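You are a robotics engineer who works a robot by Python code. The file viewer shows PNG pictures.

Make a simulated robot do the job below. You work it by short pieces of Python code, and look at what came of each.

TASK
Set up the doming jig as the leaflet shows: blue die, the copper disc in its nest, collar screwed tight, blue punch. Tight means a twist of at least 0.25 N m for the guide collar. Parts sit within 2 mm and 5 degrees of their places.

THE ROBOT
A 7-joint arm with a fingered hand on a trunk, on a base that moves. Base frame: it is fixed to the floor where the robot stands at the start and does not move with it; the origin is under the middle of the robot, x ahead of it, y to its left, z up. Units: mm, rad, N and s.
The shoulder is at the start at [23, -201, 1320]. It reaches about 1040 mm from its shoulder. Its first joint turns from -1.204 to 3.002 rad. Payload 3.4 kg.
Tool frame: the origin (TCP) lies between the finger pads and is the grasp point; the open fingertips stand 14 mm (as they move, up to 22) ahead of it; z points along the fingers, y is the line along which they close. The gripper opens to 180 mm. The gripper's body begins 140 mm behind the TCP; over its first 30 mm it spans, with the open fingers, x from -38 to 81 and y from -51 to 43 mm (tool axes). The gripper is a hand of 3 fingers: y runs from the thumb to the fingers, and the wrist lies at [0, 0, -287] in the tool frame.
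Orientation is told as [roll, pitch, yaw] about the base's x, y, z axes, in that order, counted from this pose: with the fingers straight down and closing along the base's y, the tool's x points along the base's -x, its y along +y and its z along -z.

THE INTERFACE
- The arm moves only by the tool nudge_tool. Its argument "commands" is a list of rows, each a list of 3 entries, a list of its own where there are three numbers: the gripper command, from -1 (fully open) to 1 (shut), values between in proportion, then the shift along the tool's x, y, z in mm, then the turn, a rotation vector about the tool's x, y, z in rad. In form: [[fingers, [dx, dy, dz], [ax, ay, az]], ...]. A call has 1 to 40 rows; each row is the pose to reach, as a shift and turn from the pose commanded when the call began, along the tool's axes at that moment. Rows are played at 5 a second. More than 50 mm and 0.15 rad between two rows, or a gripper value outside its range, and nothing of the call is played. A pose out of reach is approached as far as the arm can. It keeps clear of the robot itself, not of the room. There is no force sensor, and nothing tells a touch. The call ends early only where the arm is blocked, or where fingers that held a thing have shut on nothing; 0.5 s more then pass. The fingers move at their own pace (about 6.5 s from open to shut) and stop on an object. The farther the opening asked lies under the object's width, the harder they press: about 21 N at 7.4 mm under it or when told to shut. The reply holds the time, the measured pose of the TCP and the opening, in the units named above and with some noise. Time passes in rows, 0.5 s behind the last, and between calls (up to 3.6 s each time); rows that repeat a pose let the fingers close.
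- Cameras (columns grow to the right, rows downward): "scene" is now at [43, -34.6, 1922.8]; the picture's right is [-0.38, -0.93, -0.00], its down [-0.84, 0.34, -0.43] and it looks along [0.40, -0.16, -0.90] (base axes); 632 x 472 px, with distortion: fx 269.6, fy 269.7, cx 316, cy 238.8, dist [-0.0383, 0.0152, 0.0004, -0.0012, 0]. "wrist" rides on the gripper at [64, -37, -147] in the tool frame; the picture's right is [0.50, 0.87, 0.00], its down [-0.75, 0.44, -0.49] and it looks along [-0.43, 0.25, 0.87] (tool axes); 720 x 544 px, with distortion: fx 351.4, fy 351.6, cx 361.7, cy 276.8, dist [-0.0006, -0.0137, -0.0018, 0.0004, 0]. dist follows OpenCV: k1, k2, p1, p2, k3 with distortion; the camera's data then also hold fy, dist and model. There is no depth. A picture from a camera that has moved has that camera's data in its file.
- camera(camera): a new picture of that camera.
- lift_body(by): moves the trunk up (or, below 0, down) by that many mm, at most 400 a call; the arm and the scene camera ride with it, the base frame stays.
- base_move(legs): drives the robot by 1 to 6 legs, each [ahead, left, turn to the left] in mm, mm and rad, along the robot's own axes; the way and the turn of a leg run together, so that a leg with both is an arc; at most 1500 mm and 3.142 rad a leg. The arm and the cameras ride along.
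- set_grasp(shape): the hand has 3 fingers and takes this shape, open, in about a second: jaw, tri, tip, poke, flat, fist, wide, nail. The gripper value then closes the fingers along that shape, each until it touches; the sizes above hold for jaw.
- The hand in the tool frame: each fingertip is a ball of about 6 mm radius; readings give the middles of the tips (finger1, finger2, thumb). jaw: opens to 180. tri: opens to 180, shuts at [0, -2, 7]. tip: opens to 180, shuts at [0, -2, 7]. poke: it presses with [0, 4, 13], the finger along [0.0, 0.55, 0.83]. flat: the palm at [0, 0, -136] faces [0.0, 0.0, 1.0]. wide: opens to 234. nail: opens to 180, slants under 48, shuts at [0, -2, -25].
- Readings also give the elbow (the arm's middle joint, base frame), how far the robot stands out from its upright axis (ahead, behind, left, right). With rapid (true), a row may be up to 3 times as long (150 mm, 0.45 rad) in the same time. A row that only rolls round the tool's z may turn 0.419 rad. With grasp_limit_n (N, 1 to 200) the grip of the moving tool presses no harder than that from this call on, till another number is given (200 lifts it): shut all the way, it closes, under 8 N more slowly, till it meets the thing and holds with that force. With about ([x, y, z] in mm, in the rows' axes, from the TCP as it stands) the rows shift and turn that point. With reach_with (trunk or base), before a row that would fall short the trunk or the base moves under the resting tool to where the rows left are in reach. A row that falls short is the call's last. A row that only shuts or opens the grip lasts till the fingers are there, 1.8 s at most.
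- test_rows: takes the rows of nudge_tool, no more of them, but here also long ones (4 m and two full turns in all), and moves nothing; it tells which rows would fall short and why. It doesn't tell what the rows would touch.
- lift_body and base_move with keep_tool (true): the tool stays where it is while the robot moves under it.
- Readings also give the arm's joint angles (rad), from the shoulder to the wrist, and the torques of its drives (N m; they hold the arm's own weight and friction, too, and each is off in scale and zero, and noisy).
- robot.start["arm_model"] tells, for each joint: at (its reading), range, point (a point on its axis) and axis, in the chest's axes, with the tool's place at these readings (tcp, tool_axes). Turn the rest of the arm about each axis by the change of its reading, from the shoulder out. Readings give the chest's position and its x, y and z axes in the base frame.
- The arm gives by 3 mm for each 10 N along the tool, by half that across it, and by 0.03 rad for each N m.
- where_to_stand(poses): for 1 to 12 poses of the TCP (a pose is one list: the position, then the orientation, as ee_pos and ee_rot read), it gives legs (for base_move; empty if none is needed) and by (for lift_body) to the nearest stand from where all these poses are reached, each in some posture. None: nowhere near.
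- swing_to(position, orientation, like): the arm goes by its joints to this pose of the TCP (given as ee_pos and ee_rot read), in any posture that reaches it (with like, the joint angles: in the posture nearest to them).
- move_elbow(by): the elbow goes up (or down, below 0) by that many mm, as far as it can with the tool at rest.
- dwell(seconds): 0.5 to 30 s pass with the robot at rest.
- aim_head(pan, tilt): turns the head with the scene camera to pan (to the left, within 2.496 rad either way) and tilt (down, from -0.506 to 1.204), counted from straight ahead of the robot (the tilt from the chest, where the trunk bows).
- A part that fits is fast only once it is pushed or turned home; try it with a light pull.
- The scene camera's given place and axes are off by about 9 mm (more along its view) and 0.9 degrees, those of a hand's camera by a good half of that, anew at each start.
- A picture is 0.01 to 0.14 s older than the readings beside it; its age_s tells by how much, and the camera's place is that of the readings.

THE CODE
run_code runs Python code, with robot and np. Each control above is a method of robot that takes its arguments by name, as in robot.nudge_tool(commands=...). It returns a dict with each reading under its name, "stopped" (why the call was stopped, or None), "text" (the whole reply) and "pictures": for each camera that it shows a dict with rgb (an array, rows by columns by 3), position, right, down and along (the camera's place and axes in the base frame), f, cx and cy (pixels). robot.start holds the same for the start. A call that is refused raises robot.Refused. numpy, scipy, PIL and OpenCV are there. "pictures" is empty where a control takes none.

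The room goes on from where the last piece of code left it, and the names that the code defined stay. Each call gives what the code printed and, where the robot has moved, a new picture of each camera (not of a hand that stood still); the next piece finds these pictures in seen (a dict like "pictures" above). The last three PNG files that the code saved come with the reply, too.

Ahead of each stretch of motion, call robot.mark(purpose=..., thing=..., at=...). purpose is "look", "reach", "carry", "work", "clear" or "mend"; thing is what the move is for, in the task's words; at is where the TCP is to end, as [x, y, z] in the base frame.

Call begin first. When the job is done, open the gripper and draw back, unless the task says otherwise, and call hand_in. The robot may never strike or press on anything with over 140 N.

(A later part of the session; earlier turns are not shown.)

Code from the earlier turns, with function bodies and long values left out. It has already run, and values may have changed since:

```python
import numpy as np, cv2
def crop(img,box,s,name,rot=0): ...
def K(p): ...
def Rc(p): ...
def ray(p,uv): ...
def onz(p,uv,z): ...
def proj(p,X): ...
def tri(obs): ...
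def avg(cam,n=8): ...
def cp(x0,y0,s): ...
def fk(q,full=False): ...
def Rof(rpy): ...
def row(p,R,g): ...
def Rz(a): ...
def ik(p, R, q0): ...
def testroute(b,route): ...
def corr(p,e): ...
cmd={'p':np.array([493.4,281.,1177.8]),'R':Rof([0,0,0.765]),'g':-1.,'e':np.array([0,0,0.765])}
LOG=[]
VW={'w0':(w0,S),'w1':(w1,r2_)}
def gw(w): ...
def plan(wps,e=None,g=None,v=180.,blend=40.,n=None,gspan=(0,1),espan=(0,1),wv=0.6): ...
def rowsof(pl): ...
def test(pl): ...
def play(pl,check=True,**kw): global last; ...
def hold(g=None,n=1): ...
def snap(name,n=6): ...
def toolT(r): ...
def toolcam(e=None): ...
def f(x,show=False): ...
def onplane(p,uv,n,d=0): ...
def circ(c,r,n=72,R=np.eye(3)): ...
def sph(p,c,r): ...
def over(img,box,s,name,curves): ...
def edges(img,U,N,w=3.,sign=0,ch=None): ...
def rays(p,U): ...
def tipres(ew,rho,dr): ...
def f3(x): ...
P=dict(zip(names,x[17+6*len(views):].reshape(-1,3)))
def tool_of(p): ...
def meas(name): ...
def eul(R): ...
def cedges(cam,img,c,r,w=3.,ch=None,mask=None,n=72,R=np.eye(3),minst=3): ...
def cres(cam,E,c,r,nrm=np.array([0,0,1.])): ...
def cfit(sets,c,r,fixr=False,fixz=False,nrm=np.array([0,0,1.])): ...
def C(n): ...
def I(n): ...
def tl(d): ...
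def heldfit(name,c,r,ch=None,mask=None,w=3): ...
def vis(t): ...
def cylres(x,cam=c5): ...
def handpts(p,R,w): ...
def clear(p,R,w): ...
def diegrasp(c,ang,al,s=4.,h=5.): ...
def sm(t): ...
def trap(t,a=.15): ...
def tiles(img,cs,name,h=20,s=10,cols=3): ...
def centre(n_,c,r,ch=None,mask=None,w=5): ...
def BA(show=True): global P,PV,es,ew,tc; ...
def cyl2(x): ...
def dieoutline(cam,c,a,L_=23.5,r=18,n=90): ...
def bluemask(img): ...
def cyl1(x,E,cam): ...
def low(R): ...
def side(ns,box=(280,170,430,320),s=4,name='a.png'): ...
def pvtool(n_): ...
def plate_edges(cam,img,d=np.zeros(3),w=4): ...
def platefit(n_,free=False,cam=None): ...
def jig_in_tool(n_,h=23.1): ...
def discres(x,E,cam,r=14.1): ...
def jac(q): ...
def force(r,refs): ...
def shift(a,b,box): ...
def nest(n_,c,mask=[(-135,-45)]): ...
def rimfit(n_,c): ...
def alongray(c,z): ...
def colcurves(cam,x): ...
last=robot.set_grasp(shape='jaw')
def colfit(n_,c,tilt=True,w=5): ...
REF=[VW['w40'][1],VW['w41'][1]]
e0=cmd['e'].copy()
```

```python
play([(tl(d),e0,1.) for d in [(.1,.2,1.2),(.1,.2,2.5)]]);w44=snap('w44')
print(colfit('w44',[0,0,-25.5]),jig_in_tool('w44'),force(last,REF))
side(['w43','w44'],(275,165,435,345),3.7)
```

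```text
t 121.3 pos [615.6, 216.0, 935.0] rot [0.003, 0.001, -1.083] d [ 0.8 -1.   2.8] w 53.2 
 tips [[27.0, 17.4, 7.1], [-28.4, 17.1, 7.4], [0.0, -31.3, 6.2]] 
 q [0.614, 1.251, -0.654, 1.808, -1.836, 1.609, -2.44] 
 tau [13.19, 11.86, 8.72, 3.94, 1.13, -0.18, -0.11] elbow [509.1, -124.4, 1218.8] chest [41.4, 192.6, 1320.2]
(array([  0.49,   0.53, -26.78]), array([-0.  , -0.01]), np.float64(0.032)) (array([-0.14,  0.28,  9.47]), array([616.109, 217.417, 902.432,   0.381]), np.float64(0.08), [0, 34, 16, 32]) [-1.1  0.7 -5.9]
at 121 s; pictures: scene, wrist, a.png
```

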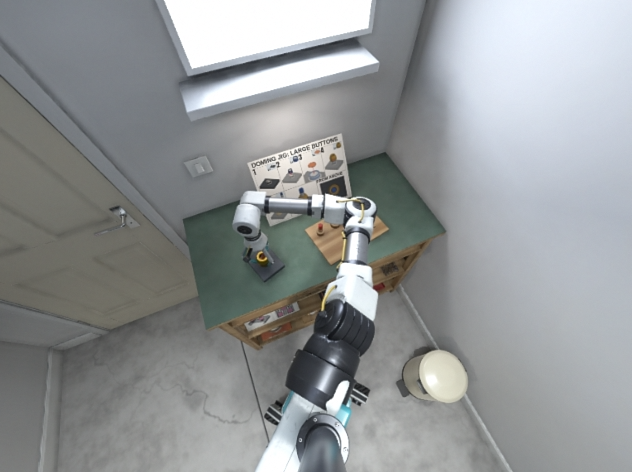

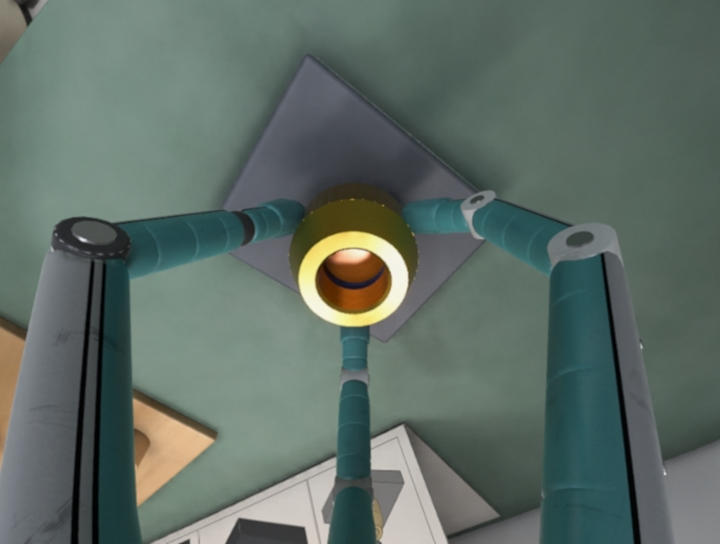

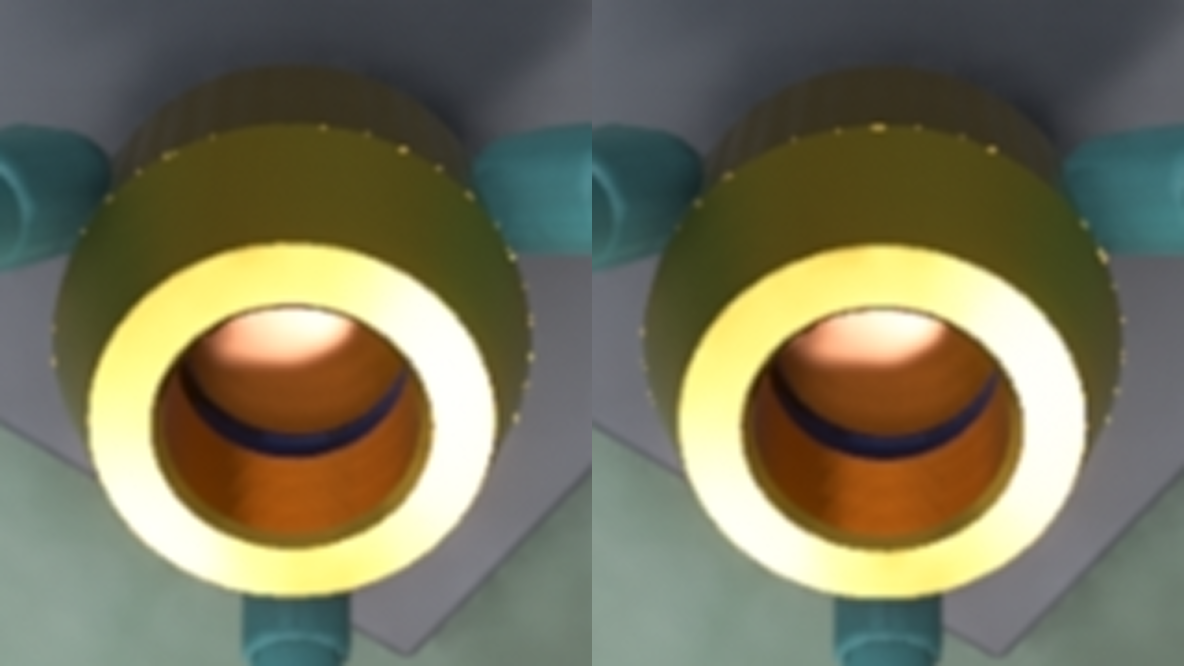

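```python
robot.mark(purpose='work',thing='guide collar',at=[615.6,216.,929.])
def screw(ang,dz=0.,step=.3,g=None,n=None):
    n=n or max(2,int(np.ceil(abs(ang)/step/.85)));p0,e0=cmd['p'].copy(),cmd['e'].copy();out=[]
    for k in range(1,n+1):
        u=trap(k/n,.15);out.append((p0+[0,0,dz*u],e0+[0,0,-ang*u],cmd['g'] if g is None else g))
    return out
def state(n_):
    snap(n_);cf=colfit(n_,[0,0,-25.5]);print(cf,jig_in_tool(n_),'yaw lag',round((last['ee_rot'][2]-cmd['e'][2]+np.pi)%(2*np.pi)-np.pi,4),'F',force(last,REF),[l for l in last['text'].split('\n') if 'allow' in l])
try: play(screw(2.4,-0.6))
except robot.Refused as e: print(e);play(screw(2.4,0))
state('w45')
```

```text
t 123.9 pos [615.8, 216.7, 934.5] rot [0.001, 0.001, 2.798] d [ 1.  -0.3  2.9] w 53.2 
 tips [[28.4, 15.5, 7.3], [-26.8, 17.2, 7.4], [0.2, -31.9, 5.8]] 
 q [0.501, 1.187, -0.487, 1.805, -1.897, 1.684, -0.065] 
 tau [12.88, 12.0, 8.47, 4.52, 1.12, -0.14, 0.05] elbow [502.1, -119.8, 1195.4] chest [40.8, 192.5, 1322.0]
(array([  0.91,   0.32, -26.78]), array([ 0.005, -0.007]), np.float64(0.031)) (array([ 2.1 , -0.62,  6.95]), array([619.254, 217.454, 903.926,   0.383]), np.float64(0.1), [33, 0, 33, 26]) yaw lag -0.002 F [ 1.4  0.2 -6.2] ["joints allow a turn about the tool's z of: [3.142, -2.967]"]
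at 124 s; pictures: scene, wrist
```

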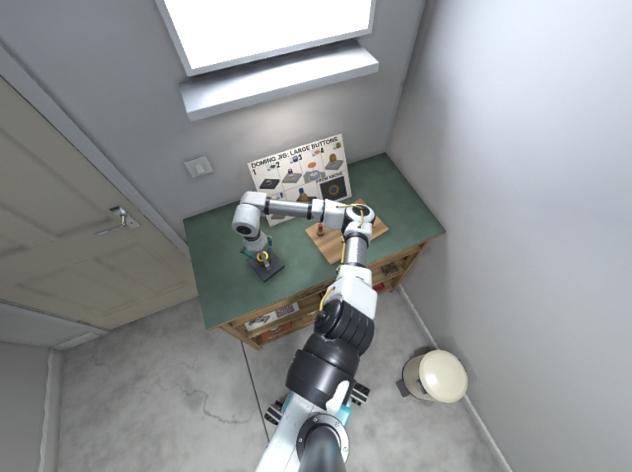

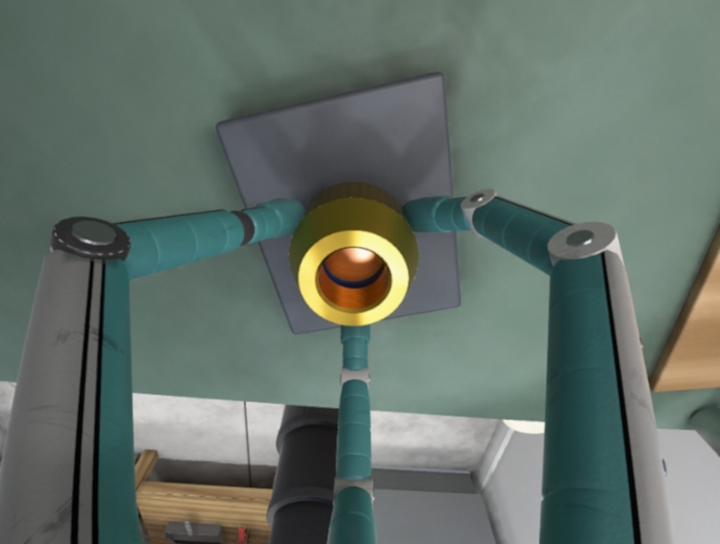

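```python
play(screw(2.85,-0.7));state('w46')
side(['w44','w45','w46'],(310,238,400,318),4.5)
def gauge(n_):
    img=I(n_).astype(float);pr=img[262:305,350:358].mean(1);b=pr[:,2]-pr[:,0]
    ys=np.arange(262,305);d=np.gradient(b);i=np.argmax(d[10:28])+10;j=np.argmin(d[i:])+i
    sub=lambda k:(ys[k-1:k+2]*np.abs(d[k-1:k+2])).sum()/np.abs(d[k-1:k+2]).sum()
    return round(sub(i),2),round(sub(j),2),round(sub(j)-sub(i),2)
for n_ in ('w42','w43','w44','w45','w46'): print(n_,gauge(n_))
```

```text
t 126.9 pos [616.0, 215.5, 933.3] rot [-0.001, -0.004, -0.055] d [ 1.2 -1.5  2.4] w 53.8 
 tips [[25.7, 17.2, 7.3], [-27.1, 15.8, 5.4], [0.6, -31.2, 6.9]] 
 q [0.365, 1.072, -0.253, 1.817, -2.007, 1.808, 2.735] 
 tau [11.93, 13.05, 8.48, 4.87, 0.99, -0.21, 0.0] elbow [490.3, -109.8, 1154.7] chest [40.7, 192.5, 1322.1]
(array([ -0.23,  -0.21, -26.54]), array([ 0.006, -0.004]), np.float64(0.02)) (array([ 0.31, -0.54,  6.99]), array([615.046, 215.277, 903.097,   0.379]), np.float64(0.31), [33, 22, 33, 40]) yaw lag -0.005 F [-0.9 -0.6 -6.5] ["joints allow a turn about the tool's z of: [0.349, -5.76]"]
w42 (np.float64(277.91), np.float64(287.91), np.float64(9.99))
w43 (np.float64(281.92), np.float64(288.05), np.float64(6.13))
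w44 (np.float64(282.06), np.float64(288.97), np.float64(6.92))
w45 (np.float64(280.9), np.float64(288.0), np.float64(7.1))
w46 (np.float64(283.97), np.float64(288.94), np.float64(4.97))
at 127 s; pictures: scene, wrist, a.png
```

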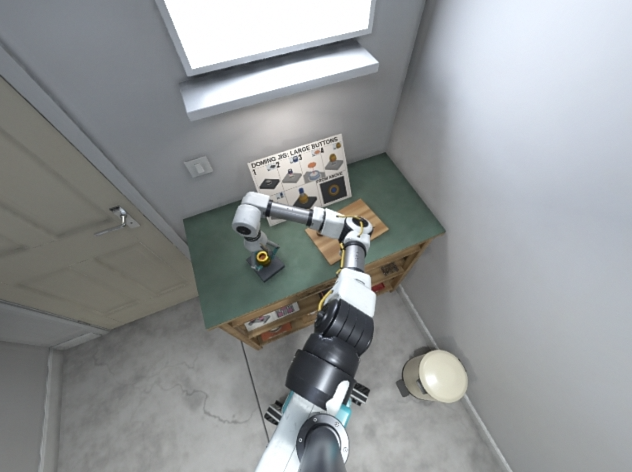

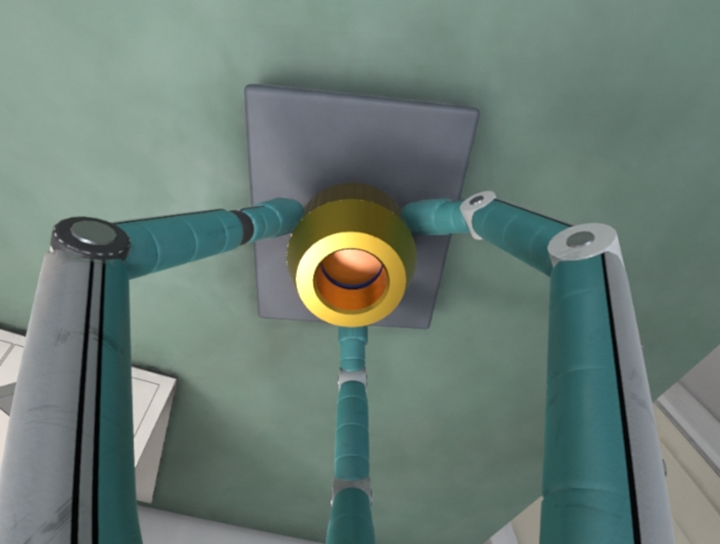

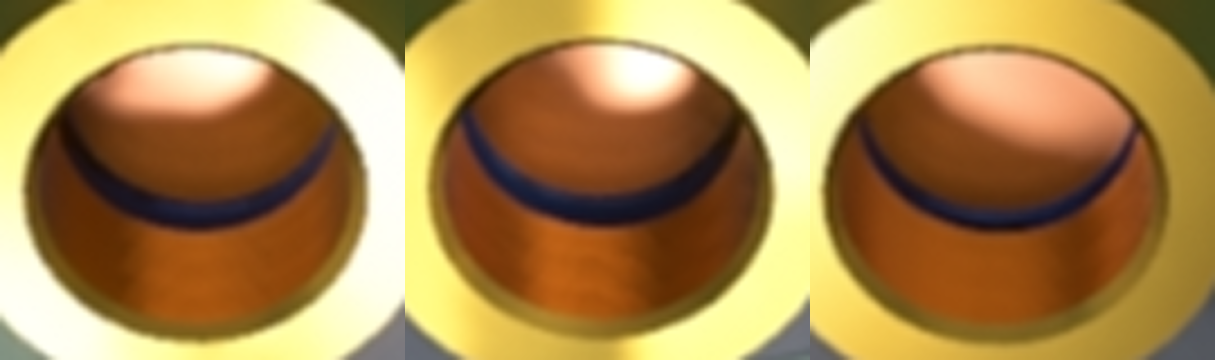

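```python
def regrip(back,dz):
    p1=cmd['p']+[0,0,dz];e0=cmd['e'].copy();pl=[(p1,e0,1.),(p1,e0,gw(68))]
    n=int(np.ceil(back/.41/.88))
    for k in range(1,n+1): pl.append((p1,e0+[0,0,back*trap(k/n,.12)],gw(68)))
    return pl
play(regrip(5.55,1.8));state('w47')
```

```text
NOT PLAYED would fall short: row 11, 12, 13, 14, 15, 16, 17, 18 (row 11: joint 6, 7 at its end (1 is at the shoulder); short by 3.0 mm and 2.67 rad; another posture of the arm reaches the last pose; with reach_with the robot looks for a place from which the rows are in reach)
fingertips at the last pose, as now bent (base frame): [[609.0, 248.0, 925.0], [647.0, 209.0, 926.0], [593.0, 194.0, 925.0]]
(array([ -0.19,  -0.25, -26.62]), array([ 0.007, -0.004]), np.float64(0.024)) (array([ 0.27, -0.5 ,  7.01]), array([615.08 , 215.319, 903.076,   0.379]), np.float64(0.29), [33, 22, 33, 40]) yaw lag -0.005 F [-0.9 -0.6 -6.5] ["joints allow a turn about the tool's z of: [0.349, -5.76]"]
at 127 s; pictures: scene, wrist
```

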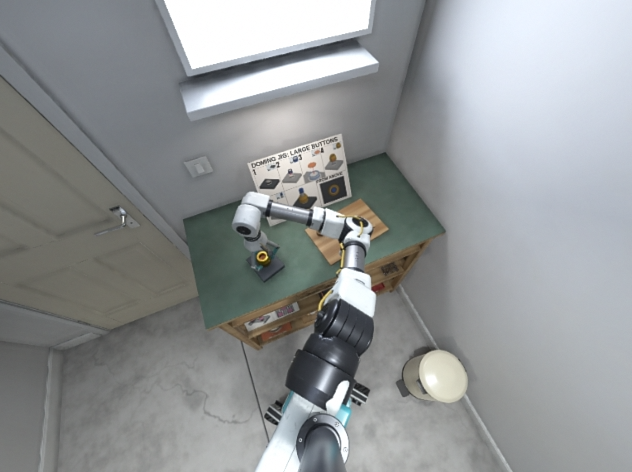

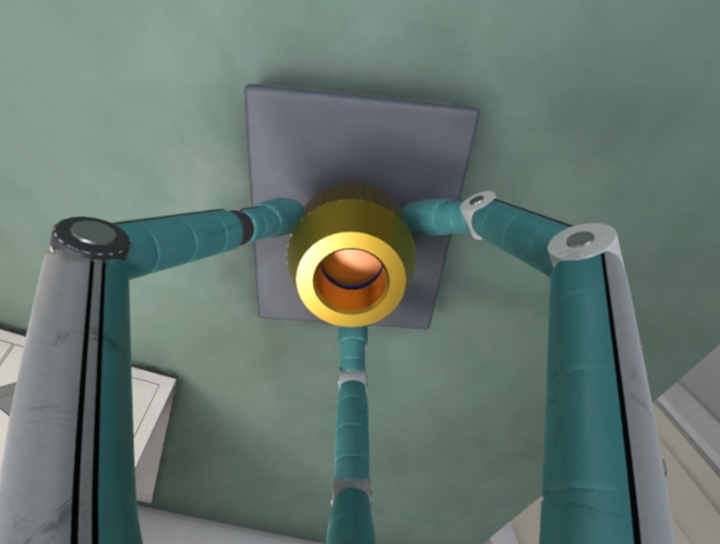

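```python
def rowsof(pl):
    out=[];prev=np.zeros(3)
    for p,e,g in pl:
        r_=row(p,Rof(e),g);v=np.array(r_[2]);a=np.linalg.norm(v)
        if a>1e-9:
            v2=v*(a-2*np.pi)/a
            if np.linalg.norm(v2-prev)<np.linalg.norm(v-prev): v=v2
        prev=v;r_[2]=[float(round(x,6)) for x in v];out.append(r_)
    return out
play(regrip(5.55,1.8));state('w47')
```

```text
t 131.8 pos [615.6, 215.2, 933.2] rot [0.0, -0.002, -0.781] d [ 0.8 -1.8  0.5] w 66.8 
 tips [[35.0, 19.5, 7.6], [-35.8, 19.8, 8.0], [-0.2, -39.8, 8.0]] 
 q [0.663, 1.265, -0.726, 1.805, -1.822, 1.583, -2.74] 
 tau [14.44, 12.46, 9.46, 3.72, 0.81, -0.01, -0.04] elbow [510.6, -125.0, 1226.6] chest [41.0, 192.9, 1322.1]
(array([  0.24,   0.6 , -27.07]), array([ 0.003, -0.006]), np.float64(0.028)) (array([0.74, 0.54, 7.29]), array([615.391, 216.592, 903.659,   0.384]), np.float64(0.16), [29, 23, 15, 40]) yaw lag 0.0022 F [ 0.3  0.2 -4. ] ["joints allow a turn about the tool's z of: [5.934, -0.175]"]
at 132 s; pictures: scene, wrist
```

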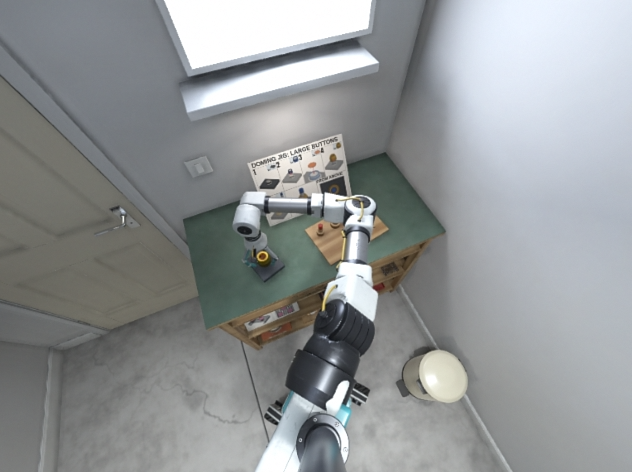

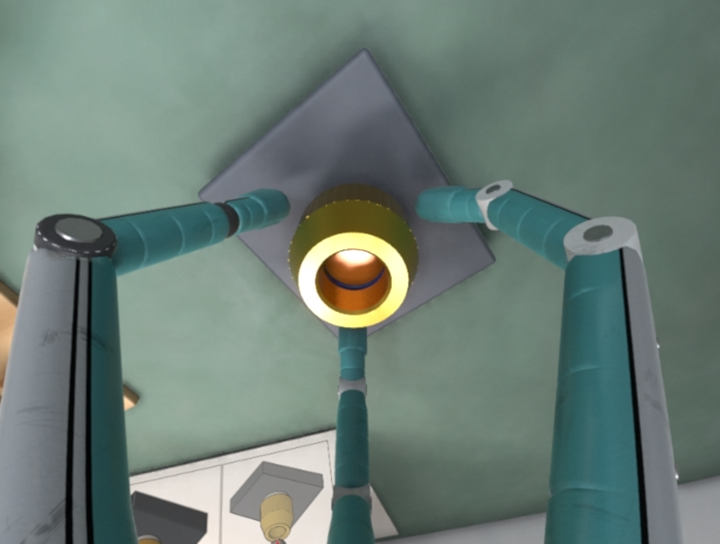

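```python
FREE7=np.mean([r_['joint torques'][6] for c_,r_ in LOG]);print(FREE7,np.std([r_['joint torques'][6] for c_,r_ in LOG]))
cnt=48
def stroke(total=5.55,parts=4,first=True):
    global cnt
    for i in range(parts):
        pl=[]
        if i==0 and first: pl=hold(1.,2)
        pl+=screw(total/parts,-1.7/parts,g=1.,step=.34)
        if play(pl,grasp_limit_n=7) is None or last['stopped']: return 'stopped'
        n_='w%d'%cnt;cnt+=1;state(n_);print('gauge',gauge(n_))
        if abs(last['joint torques'][6]-FREE7)>.15 or abs(platefit(n_)[0][3]-.382)>.015 or sum(platefit(n_)[2])<50: return 'tight?'
    return 'end of stroke'
print(stroke())
```

```text
-0.0323404255319149 0.045015967188838484
t 134.7 pos [615.8, 217.3, 932.2] rot [-0.003, 0.0, -2.172] d [ 1.   0.3 -0.1] w 52.8 
 tips [[28.1, 16.6, 7.0], [-29.3, 16.5, 6.8], [0.2, -31.8, 7.0]] 
 q [0.578, 1.234, -0.609, 1.801, -1.852, 1.62, -1.365] 
 tau [12.98, 14.68, 10.28, 4.64, 1.08, 0.64, -0.03] elbow [506.7, -121.6, 1213.7] chest [41.7, 194.4, 1320.4]
(array([ -0.09,   0.6 , -27.09]), array([ 0.004, -0.001]), np.float64(0.016)) (array([-0.46,  1.22,  7.28]), array([616.442, 216.928, 901.801,   0.383]), np.float64(0.09), [0, 27, 22, 29]) yaw lag -0.0013 F [ 2.7 -0.5 -1.2] ["joints allow a turn about the tool's z of: [4.538, -1.571]"]
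gauge (np.float64(284.9), np.float64(290.11), np.float64(5.2))
t 136.2 pos [616.6, 217.3, 930.2] rot [-0.002, -0.003, 2.73] d [ 1.8  0.3 -1.6] w 53.1 
 tips [[28.9, 15.0, 7.1], [-27.9, 16.3, 7.0], [0.2, -33.4, 6.8]] 
 q [0.518, 1.211, -0.531, 1.805, -1.876, 1.649, 0.009] 
 tau [11.95, 13.19, 8.75, 5.39, 1.66, 1.01, 0.01] elbow [502.0, -121.5, 1204.3] chest [42.0, 194.2, 1320.4]
(array([  0.45,  -0.3 , -27.8 ]), array([ 0.007, -0.004]), np.float64(0.026)) (array([ 1.91, -1.39,  4.36]), array([620.17 , 215.817, 904.464,   0.381]), np.float64(0.09), [33, 0, 33, 26]) yaw lag 0.005 F [ 2.5 -4.  -2.9] ["joints allow a turn about the tool's z of: [3.142, -2.967]"]
gauge (np.float64(283.89), np.float64(289.06), np.float64(5.17))
t 137.7 pos [615.7, 215.6, 931.0] rot [-0.001, 0.001, 1.333] d [ 0.9 -1.4 -0.4] w 53.1 
 tips [[27.1, 15.7, 7.0], [-29.1, 16.3, 7.6], [0.2, -33.4, 6.8]] 
 q [0.447, 1.164, -0.414, 1.81, -1.925, 1.709, 1.388] 
 tau [13.21, 12.9, 9.35, 5.09, 1.28, -0.14, 0.02] elbow [497.3, -118.9, 1186.9] chest [41.1, 192.9, 1321.3]
(array([ -0.71,   0.01, -27.26]), array([ 0.008, -0.003]), np.float64(0.023)) (array([-1.15,  0.27,  6.11]), array([616.616, 216.8  , 902.171,   0.382]), np.float64(0.12), [20, 31, 40, 29]) yaw lag -0.0045 F [ 0.3 -1.5 -3.9] ["joints allow a turn about the tool's z of: [1.745, -4.363]"]
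gauge (np.float64(286.04), np.float64(290.98), np.float64(4.94))
t 139.5 pos [616.0, 215.9, 929.9] rot [-0.001, 0.001, -0.047] d [ 1.2 -1.1 -1.1] w 53.4 
 tips [[27.1, 15.7, 7.0], [-29.1, 16.3, 7.6], [0.2, -33.4, 6.8]] 
 q [0.365, 1.077, -0.264, 1.812, -2.002, 1.798, 2.728] 
 tau [14.01, 14.27, 9.2, 4.81, 0.69, -0.22, -0.04] elbow [489.0, -107.7, 1154.8] chest [40.7, 193.1, 1322.6]
(array([ -0.43,  -0.05, -27.66]), array([ 0.001, -0.003]), np.float64(0.02)) (array([-0.26, -0.24,  4.75]), array([614.399, 216.271, 903.543,   0.383]), np.float64(0.27), [32, 23, 32, 38]) yaw lag 0.003 F [ 0.6  0.  -3.9] ["joints allow a turn about the tool's z of: [0.349, -5.76]"]
gauge (np.float64(287.04), np.float64(291.06), np.float64(4.01))
end of stroke
at 140 s; pictures: scene, wrist
```

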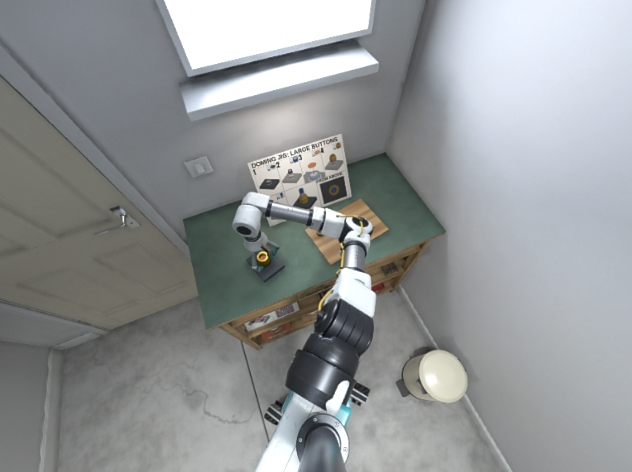

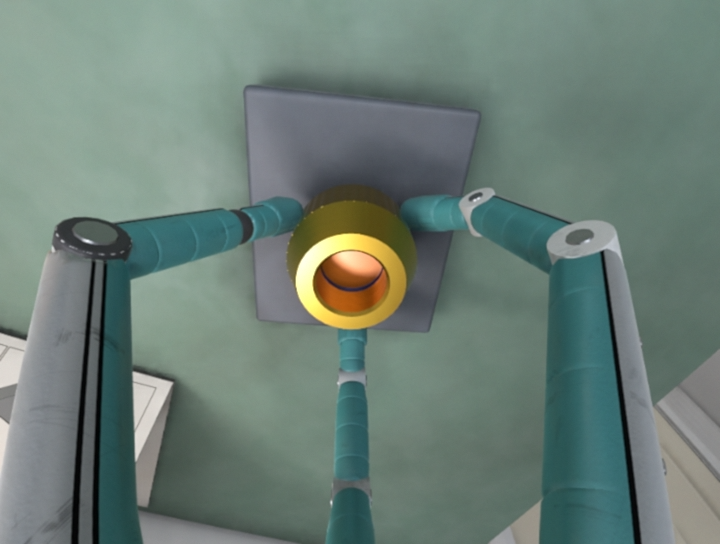

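```python
def stroke(total=5.55,parts=4,first=True,lim=7):
    global cnt
    for i in range(parts):
        pl=[]
        if i==0 and first: pl=hold(1.,2)
        pl+=screw(total/parts,-1.5*total/6.283/parts,g=1.,step=.34)
        if play(pl,grasp_limit_n=lim) is None or last['stopped']: return 'stopped'
        n_='w%d'%cnt;cnt+=1;state(n_);print(n_,'gauge',gauge(n_))
        if abs(last['joint torques'][6]-FREE7)>.15 or abs(platefit(n_)[0][3]-.382)>.015 or sum(platefit(n_)[2])<50: return 'tight?'
    return 'end of stroke'
play(regrip(5.55,1.3))
print(stroke())
```

```text
t 144.5 pos [615.7, 217.4, 932.6] rot [-0.001, 0.0, -0.786] d [0.9 0.4 0.3] w 67.7 
 tips [[35.6, 20.0, 6.7], [-35.2, 20.5, 6.2], [-0.6, -40.3, 6.9]] 
 q [0.658, 1.262, -0.719, 1.803, -1.824, 1.585, -2.735] 
 tau [13.77, 12.44, 9.99, 3.74, 0.8, -0.13, -0.05] elbow [507.3, -124.4, 1229.1] chest [40.6, 193.7, 1320.1]
t 147.4 pos [616.6, 217.1, 932.5] rot [-0.001, 0.003, -2.169] d [1.8 0.1 0.5] w 53.5 
 tips [[29.1, 16.4, 6.4], [-28.1, 17.6, 6.7], [0.4, -31.4, 7.2]] 
 q [0.581, 1.239, -0.618, 1.803, -1.85, 1.614, -1.365] 
 tau [14.94, 15.59, 11.17, 4.17, 0.66, 0.47, 0.04] elbow [508.5, -122.9, 1213.6] chest [40.9, 194.1, 1320.6]
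(array([  0.27,   0.25, -26.04]), array([ 0.002, -0.003]), np.float64(0.017)) (array([-0.04,  0.54,  6.66]), array([616.538, 216.671, 901.716,   0.382]), np.float64(0.06), [25, 27, 23, 29]) yaw lag 0.0017 F [ 1.7 -2.2  0.8] ["joints allow a turn about the tool's z of: [4.538, -1.571]"]
w52 gauge (np.float64(283.97), np.float64(288.13), np.float64(4.16))
t 149.0 pos [616.7, 216.9, 931.6] rot [-0.003, -0.004, 2.729] d [ 1.9 -0.1 -0. ] w 54.0 
 tips [[28.2, 16.6, 6.7], [-28.4, 15.8, 7.6], [0.4, -31.4, 7.2]] 
 q [0.525, 1.213, -0.539, 1.801, -1.874, 1.644, 0.009] 
 tau [14.08, 13.12, 9.74, 4.94, 1.43, 0.17, 0.05] elbow [502.9, -123.4, 1207.9] chest [40.5, 194.5, 1321.2]
(array([ -0.08,   0.11, -26.85]), array([ 0.007, -0.001]), np.float64(0.033)) (array([ 1.35, -0.88,  3.83]), array([619.375, 217.624, 904.311,   0.383]), np.float64(0.08), [33, 0, 33, 27]) yaw lag 0.004 F [ 1.5 -1.  -1.9] ["joints allow a turn about the tool's z of: [3.142, -2.967]"]
w53 gauge (np.float64(284.94), np.float64(289.15), np.float64(4.2))
t 150.5 pos [615.8, 216.4, 930.3] rot [0.0, -0.003, 1.339] d [ 1.  -0.6 -1. ] w 54.1 
 tips [[28.2, 16.6, 6.7], [-28.4, 15.8, 7.6], [-0.3, -33.2, 7.2]] 
 q [0.45, 1.166, -0.422, 1.808, -1.92, 1.702, 1.384] 
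 tau [13.22, 12.57, 9.91, 4.75, 1.37, -0.37, 0.02] elbow [498.3, -117.3, 1185.8] chest [40.8, 192.6, 1320.5]
(array([ -0.29,   0.14, -26.43]), array([ 0.009, -0.005]), np.float64(0.02)) (array([-0.61,  0.26,  5.7 ]), array([616.41 , 215.807, 902.338,   0.381]), np.float64(0.1), [21, 31, 40, 30]) yaw lag 0.0015 F [ 1.1 -1.5 -3.6] ["joints allow a turn about the tool's z of: [1.745, -4.363]"]
w54 gauge (np.float64(285.9), np.float64(289.92), np.float64(4.01))
t 152.2 pos [615.9, 216.5, 930.7] rot [0.002, 0.0, -0.05] d [ 1.1 -0.5 -0.3] w 54.2 
 tips [[28.2, 16.6, 6.7], [-28.4, 15.8, 7.6], [-0.3, -33.2, 7.2]] 
 q [0.367, 1.082, -0.271, 1.815, -1.998, 1.792, 2.735] 
 tau [14.09, 14.59, 9.98, 5.38, 1.12, -0.44, -0.1] elbow [487.2, -111.3, 1156.8] chest [41.6, 193.1, 1321.4]
(array([ -0.5 ,  -0.27, -26.58]), array([ 0.003, -0.004]), np.float64(0.027)) (array([-0.12, -0.56,  4.42]), array([614.734, 216.424, 903.058,   0.382]), np.float64(0.27), [33, 24, 33, 40]) yaw lag 0.0 F [-0.1 -1.  -2. ] ["joints allow a turn about the tool's z of: [0.349, -5.76]"]
w55 gauge (np.float64(286.78), np.float64(290.14), np.float64(3.36))
end of stroke
at 152 s; pictures: scene, wrist
```

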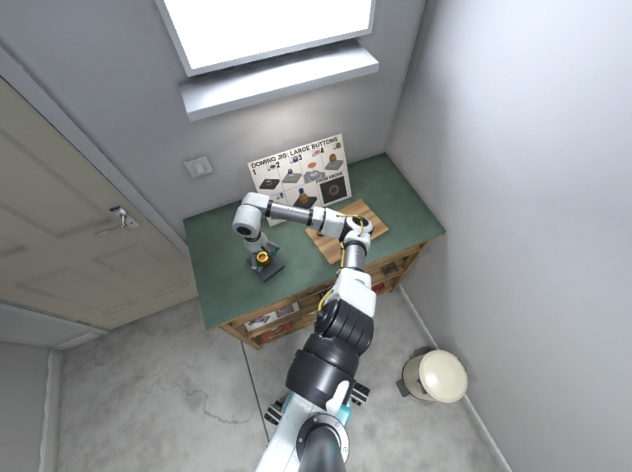

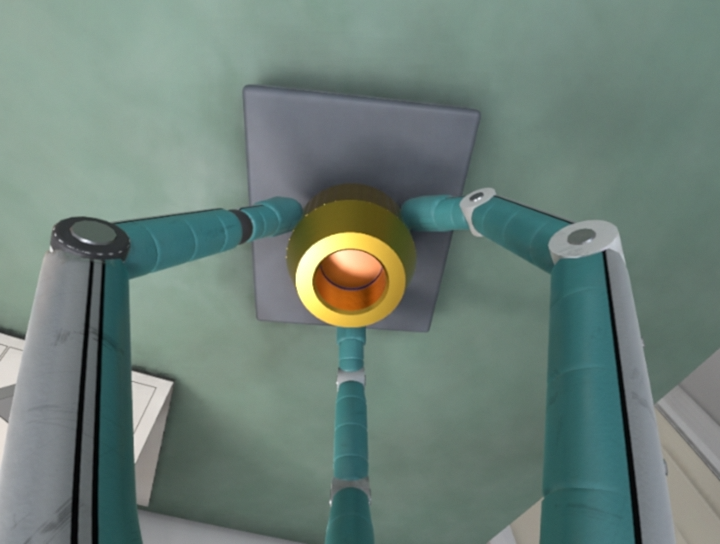

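```python
play(regrip(5.55,0.2))
print(stroke())
```

```text
t 157.0 pos [615.2, 217.5, 930.8] rot [-0.001, 0.002, -0.786] d [ 0.4  0.5 -0.4] w 67.2 
 tips [[35.0, 18.9, 6.6], [-34.8, 20.2, 6.2], [-0.2, -39.9, 6.8]] 
 q [0.654, 1.262, -0.719, 1.803, -1.826, 1.581, -2.737] 
 tau [14.61, 13.5, 9.93, 3.7, 0.91, -0.04, -0.05] elbow [508.2, -121.4, 1225.0] chest [40.5, 193.6, 1321.0]
t 159.9 pos [616.7, 217.8, 930.9] rot [-0.003, -0.001, -2.17] d [1.9 0.8 0.1] w 53.5 
 tips [[28.7, 16.9, 6.5], [-29.6, 16.6, 6.8], [-0.5, -30.1, 7.1]] 
 q [0.607, 1.241, -0.653, 1.799, -1.843, 1.606, -1.36] 
 tau [14.76, 12.99, 10.53, 4.33, 1.08, -0.06, 0.04] elbow [507.2, -121.5, 1217.9] chest [40.8, 193.6, 1320.9]
(array([  0.07,   0.99, -25.94]), array([ 0.005, -0.002]), np.float64(0.023)) (array([-0.  ,  1.32,  5.31]), array([615.667, 216.911, 902.547,   0.381]), np.float64(0.1), [0, 27, 23, 29]) yaw lag 0.0007 F [ 0.2  0.2 -1.5] ["joints allow a turn about the tool's z of: [4.538, -1.571]"]
w56 gauge (np.float64(285.88), np.float64(289.87), np.float64(3.99))
t 161.4 pos [615.0, 216.2, 929.7] rot [0.0, 0.002, 2.723] d [ 0.2 -0.8 -0.8] w 53.8 
 tips [[28.9, 15.4, 6.9], [-27.9, 16.9, 6.9], [0.2, -32.4, 7.4]] 
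 q [0.529, 1.208, -0.541, 1.805, -1.883, 1.651, 0.017] 
 tau [14.06, 13.49, 9.77, 4.29, 1.46, 0.32, 0.03] elbow [506.4, -122.2, 1201.0] chest [41.6, 193.0, 1321.8]
(array([  0.91,   0.55, -26.56]), array([ 0.003, -0.008]), np.float64(0.031)) (array([ 2.05, -0.56,  3.15]), array([619.248, 217.011, 904.277,   0.381]), np.float64(0.08), [33, 0, 33, 28]) yaw lag -0.002 F [ 1.3 -1.6 -1.5] ["joints allow a turn about the tool's z of: [3.142, -2.967]"]
w57 gauge (np.float64(284.83), np.float64(288.23), np.float64(3.41))
t 163.0 pos [616.7, 216.9, 930.8] rot [0.002, -0.002, 1.334] d [ 1.9 -0.1  0.6] w 53.6 
 tips [[28.9, 15.4, 6.9], [-27.9, 16.9, 6.9], [0.2, -32.4, 7.4]] 
 q [0.445, 1.159, -0.412, 1.806, -1.925, 1.707, 1.384] 
 tau [13.54, 13.42, 10.16, 5.06, 1.65, 0.19, 0.04] elbow [496.0, -117.2, 1182.8] chest [41.6, 194.4, 1321.0]
(array([  0.31,   0.36, -25.64]), array([ 0.009, -0.007]), np.float64(0.023)) (array([-0.11,  0.51,  5.13]), array([616.017, 216.825, 902.066,   0.381]), np.float64(0.09), [21, 32, 40, 29]) yaw lag -0.0035 F [-0.8 -2.2 -1.1] ["joints allow a turn about the tool's z of: [1.745, -4.363]"]
w58 gauge (np.float64(285.04), np.float64(288.9), np.float64(3.86))
t 164.5 pos [615.5, 216.1, 930.7] rot [0.0, 0.003, -0.055] d [ 0.7 -0.9  0.9] w 53.5 
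 tips [[28.7, 16.2, 7.1], [-28.6, 16.3, 6.4], [0.2, -32.4, 7.4]] 
 q [0.374, 1.089, -0.284, 1.812, -1.99, 1.785, 2.742] 
 tau [13.5, 13.73, 9.72, 5.63, 1.71, -0.27, 0.04] elbow [494.4, -112.5, 1158.4] chest [41.3, 194.1, 1321.0]
(array([ -0.25,   0.08, -25.95]), array([-0.   , -0.002]), np.float64(0.03)) (array([-0.  , -0.12,  3.86]), array([614.58 , 216.009, 903.603,   0.384]), np.float64(0.28), [33, 26, 33, 40]) yaw lag -0.005 F [-2.2 -1.2 -1.9] ["joints allow a turn about the tool's z of: [0.349, -5.76]"]
w59 gauge (np.float64(286.87), np.float64(290.15), np.float64(3.28))
end of stroke
at 165 s; pictures: scene, wrist
```

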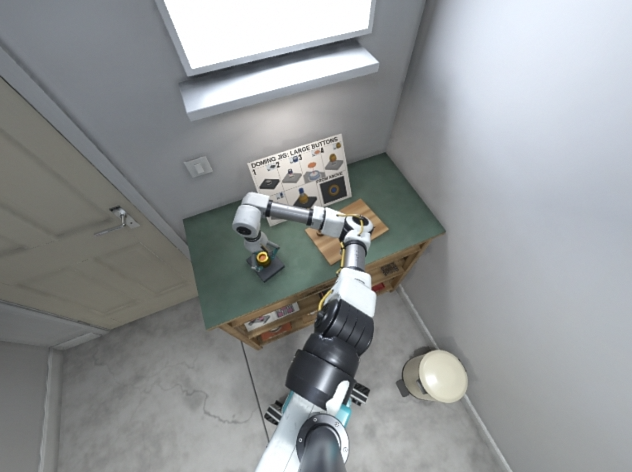

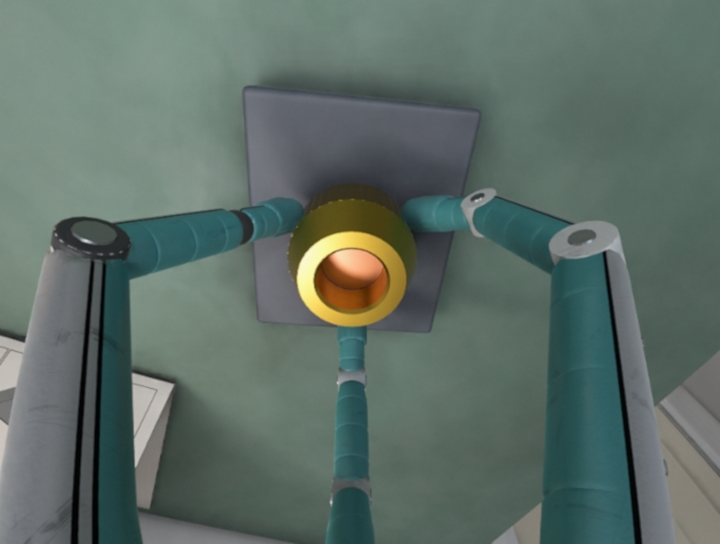

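```python
play(regrip(5.55,0.0))
print(stroke(parts=6))
```

```text
t 170.0 pos [614.8, 217.4, 929.7] rot [-0.005, -0.001, -0.786] d [ 0.   0.4 -0.1] w 68.2 
 tips [[34.6, 20.9, 7.0], [-34.4, 19.7, 6.2], [-0.4, -39.8, 6.9]] 
 q [0.651, 1.257, -0.714, 1.798, -1.829, 1.587, -2.738] 
 tau [13.81, 12.88, 10.19, 3.82, 0.79, 0.03, 0.01] elbow [511.3, -124.9, 1224.7] chest [39.9, 192.9, 1321.3]
t 172.6 pos [615.7, 217.6, 928.8] rot [-0.006, -0.001, -1.705] d [ 0.9  0.6 -0.8] w 53.7 
 tips [[27.8, 17.3, 6.5], [-28.6, 16.8, 7.0], [-0.1, -32.1, 6.7]] 
 q [0.618, 1.243, -0.67, 1.796, -1.841, 1.602, -1.822] 
 tau [13.03, 12.2, 9.77, 4.63, 1.44, -0.43, 0.11] elbow [508.9, -120.3, 1218.9] chest [40.2, 192.5, 1321.3]
(array([ -0.48,   0.64, -26.85]), array([0.01 , 0.007]), np.float64(0.027)) (array([-1.07,  0.82,  3.63]), array([616.539, 217.555, 900.923,   0.383]), np.float64(0.08), [0, 30, 22, 31]) yaw lag 0.0032 F [-1.4  1.7 -4.2] ["joints allow a turn about the tool's z of: [5.061, -1.047]"]
w60 gauge (np.float64(288.16), np.float64(291.99), np.float64(3.82))
t 174.0 pos [616.2, 216.8, 927.8] rot [0.0, -0.002, -2.637] d [ 1.4 -0.2 -1.6] w 54.0 
 tips [[27.8, 17.3, 6.5], [-28.6, 16.8, 7.0], [0.6, -32.4, 6.2]] 
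 q [0.585, 1.23, -0.621, 1.798, -1.857, 1.618, -0.899] 
 tau [12.98, 12.84, 10.15, 4.81, 1.46, 0.21, 0.05] elbow [508.9, -122.3, 1213.5] chest [40.1, 192.8, 1321.0]
(array([ -0.34,   0.62, -26.34]), array([ 0.004, -0.004]), np.float64(0.025)) (array([-0.64,  1.25,  4.25]), array([616.304, 217.229, 901.468,   0.382]), np.float64(0.1), [1, 22, 31, 32]) yaw lag -0.0038 F [ 1.9  0.6 -2.3] ["joints allow a turn about the tool's z of: [4.014, -2.094]"]
w61 gauge (np.float64(287.71), np.float64(291.03), np.float64(3.32))
t 175.3 pos [616.5, 216.6, 927.7] rot [0.002, -0.001, 2.728] d [ 1.7 -0.4 -1.5] w 54.0 
 tips [[27.8, 16.9, 7.1], [-28.6, 16.8, 7.0], [0.6, -32.4, 6.2]] 
 q [0.531, 1.206, -0.545, 1.801, -1.881, 1.651, 0.014] 
 tau [14.04, 11.68, 9.97, 6.07, 2.19, -0.07, 0.05] elbow [503.6, -121.3, 1203.2] chest [42.5, 192.9, 1320.5]
(array([  0.47,   0.75, -26.81]), array([ 0.005, -0.006]), np.float64(0.028)) (array([0.52, 0.69, 2.81]), array([616.263, 216.04 , 902.284,   0.383]), np.float64(0.33), [33, 40, 33, 27]) yaw lag 0.003 F [ 4.  -0.2 -1.1] ["joints allow a turn about the tool's z of: [3.142, -2.967]"]
w62 gauge (np.float64(286.79), np.float64(290.06), np.float64(3.27))
t 176.6 pos [615.8, 216.4, 927.7] rot [0.004, 0.0, 1.804] d [ 1.  -0.6 -1.3] w 54.1 
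 tips [[28.9, 15.3, 7.6], [-28.0, 16.3, 7.1], [-0.2, -32.6, 6.6]] 
 q [0.489, 1.183, -0.483, 1.805, -1.902, 1.679, 0.929] 
 tau [13.36, 11.93, 9.96, 6.16, 2.12, -0.26, 0.07] elbow [502.4, -115.5, 1192.9] chest [42.5, 192.6, 1320.5]
(array([  0.41,  -0.56, -26.14]), array([ 0.005, -0.005]), np.float64(0.024)) (array([ 0.14, -0.93,  3.34]), array([616.746, 215.628, 901.803,   0.382]), np.float64(0.09), [23, 28, 40, 31]) yaw lag 0.004 F [ 2.7 -3.  -1.9] ["joints allow a turn about the tool's z of: [2.269, -3.84]"]
w63 gauge (np.float64(285.04), np.float64(288.25), np.float64(3.22))
t 178.6 pos [615.3, 216.8, 928.0] rot [0.006, 0.003, 0.88] d [ 0.5 -0.2 -0.7] w 53.6 
 tips [[26.8, 15.9, 7.2], [-29.4, 15.6, 7.0], [-0.1, -33.6, 6.7]] 
 q [0.428, 1.147, -0.387, 1.803, -1.934, 1.719, 1.831] 
 tau [14.23, 14.76, 10.25, 3.65, 0.38, -0.39, 0.13] elbow [495.3, -117.7, 1178.1] chest [39.8, 193.0, 1319.7]
(array([ -0.23,  -0.9 , -25.7 ]), array([ 0.005, -0.014]), np.float64(0.026)) (array([ 0.34, -1.36,  2.99]), array([615.249, 215.389, 902.212,   0.381]), np.float64(0.15), [23, 30, 40, 26]) yaw lag 0.005 F [ 1.3  1.7 -3.3] ["joints allow a turn about the tool's z of: [1.222, -4.887]"]
w64 gauge (np.float64(284.97), np.float64(289.17), np.float64(4.19))
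tight?
at 179 s; pictures: scene, wrist
```

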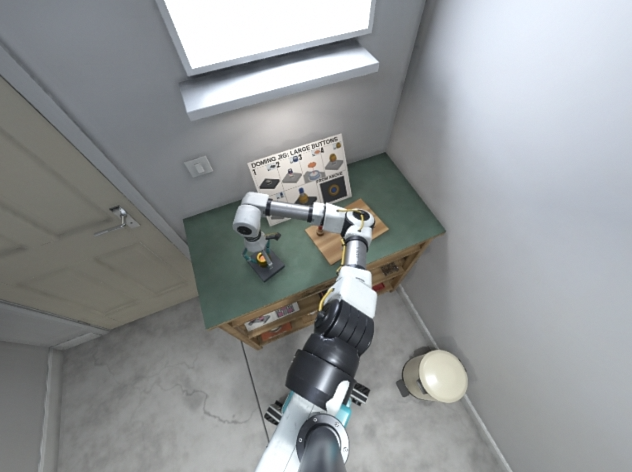

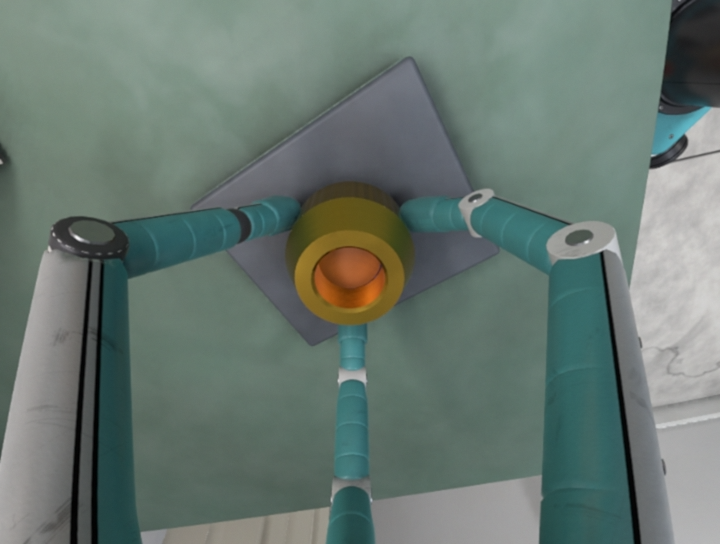

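```python
def twist(r): 
    t=np.array(r['fingertips']);return round(float(np.mean((np.degrees(np.arctan2(t[:,1],t[:,0]))-[30,150,270]+180)%360-180)),1)
print([twist(r_) for c_,r_ in LOG[-24:]])
play(screw(0.95,-0.1,g=1.,step=.25),grasp_limit_n=10);state('w65');print(twist(last))
```

```text
[0.6, -1.2, 1.6, -0.0, 0.5, -0.8, 0.4, 0.4, -0.6, -0.6, 0.7, 0.3, 0.3, -0.7, 0.1, -0.9, -0.9, 0.0, 0.3, 0.4, 0.8, 0.6, -0.9, 0.9]
t 180.1 pos [614.6, 216.2, 929.2] rot [-0.002, 0.004, -0.06] d [-0.2 -0.8  0.6] w 53.8 
 tips [[29.4, 11.0, 6.4], [-29.7, 15.8, 7.3], [-0.6, -32.5, 6.9]] 
 q [0.368, 1.082, -0.278, 1.808, -1.997, 1.789, 2.742] 
 tau [15.23, 13.63, 10.35, 4.41, 0.49, -1.14, 0.49] elbow [485.7, -109.4, 1156.3] chest [40.9, 193.5, 1321.5]
(array([ -0.74,   0.3 , -26.02]), array([-0.001, -0.002]), np.float64(0.029)) (array([-0.52,  0.13,  2.88]), array([615.073, 214.928, 903.929,   0.382]), np.float64(0.32), [32, 25, 33, 39]) yaw lag 0.015 F [ 2.5 -2.7 -3.7] ["joints allow a turn about the tool's z of: [0.349, -5.76]"]
-2.9
at 180 s; pictures: scene, wrist
```

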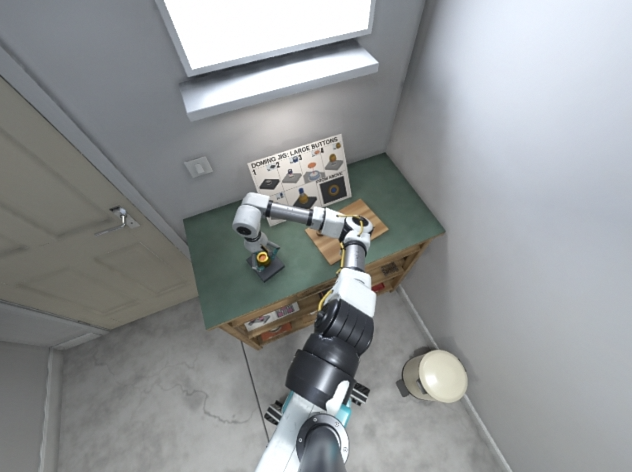

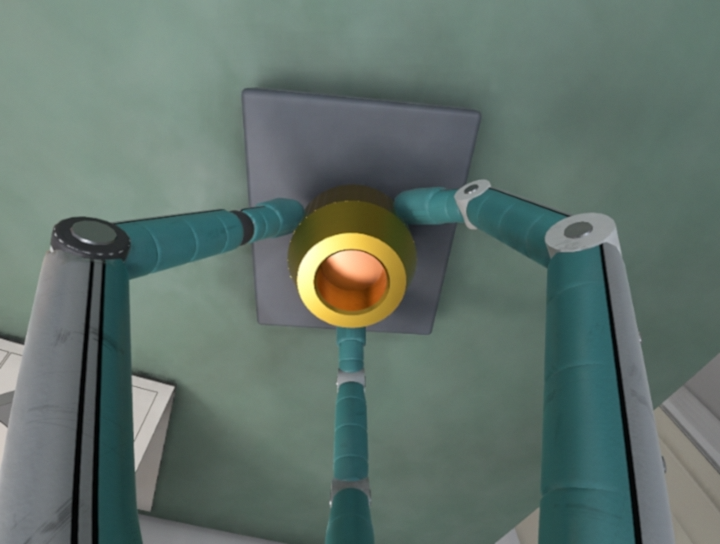

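```python
JS=cmd['p'].copy()
robot.mark(purpose='clear',thing='guide collar',at=[615.,216.,985.])
pl=hold(gw(68));g_=cmd['g'];cmd['g']=gw(68);pl+=plan([cmd['p']+[0,0,50]],n=5);cmd['g']=g_
play(pl);w66=snap('w66');print(colfit('w66',[0,0,24]),jig_in_tool('w66'))
crop(I('w66'),(280,150,430,300),6,'b.png')
BP=P['bluepunch'].copy();off=np.array([0.8,-0.5,0.])
robot.mark(purpose='reach',thing='blue punch',at=[float(BP[0]),float(BP[1]),938.])
pl=plan([np.array([580,125,995])-off,np.array([BP[0],BP[1],995])-off,np.array([BP[0],BP[1],970])-off],e=1.33,g=gw(41),v=170,blend=40,gspan=(.1,.6))
if play(pl,grasp_limit_n=14):
    w67=snap('w67');crop(I('w67'),(280,160,430,310),7,'a.png')
```

```text
t 182.7 pos [617.6, 216.0, 979.4] rot [0.0, 0.003, -0.072] d [ 2.8 -1.   0.8] w 68.5 
 tips [[34.2, 20.3, 6.9], [-34.5, 19.7, 6.7], [-0.6, -40.3, 7.0]] 
 q [0.483, 1.136, -0.319, 1.829, -1.908, 1.847, 2.789] 
 tau [14.5, 14.58, 9.2, 4.88, 0.9, -0.2, 0.03] elbow [500.7, -109.4, 1184.0] chest [40.2, 193.8, 1321.1]
(array([ 0.89, -0.25, 22.85]), array([ 0.002, -0.011]), np.float64(0.032)) (array([ 1.07, -0.51, 52.2 ]), array([614.638, 216.618, 903.797,   0.383]), np.float64(0.23), [31, 40, 31, 40])
t 187.1 pos [489.0, -117.0, 970.3] rot [0.003, 0.003, 1.325] d [-0.7  0.1  0.3] w 42.3 
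 tips [[22.4, 13.3, 7.5], [-22.8, 12.4, 6.7], [0.5, -26.9, 7.1]] 
 q [0.714, 2.353, -1.52, 2.15, -1.33, 0.773, 0.726] 
 tau [-2.7, 13.3, 6.82, 0.62, 0.53, 0.02, 0.03] elbow [276.1, -257.3, 1512.6] chest [39.5, 191.6, 1321.1]
at 187 s; pictures: scene, wrist, b.png, a.png
```

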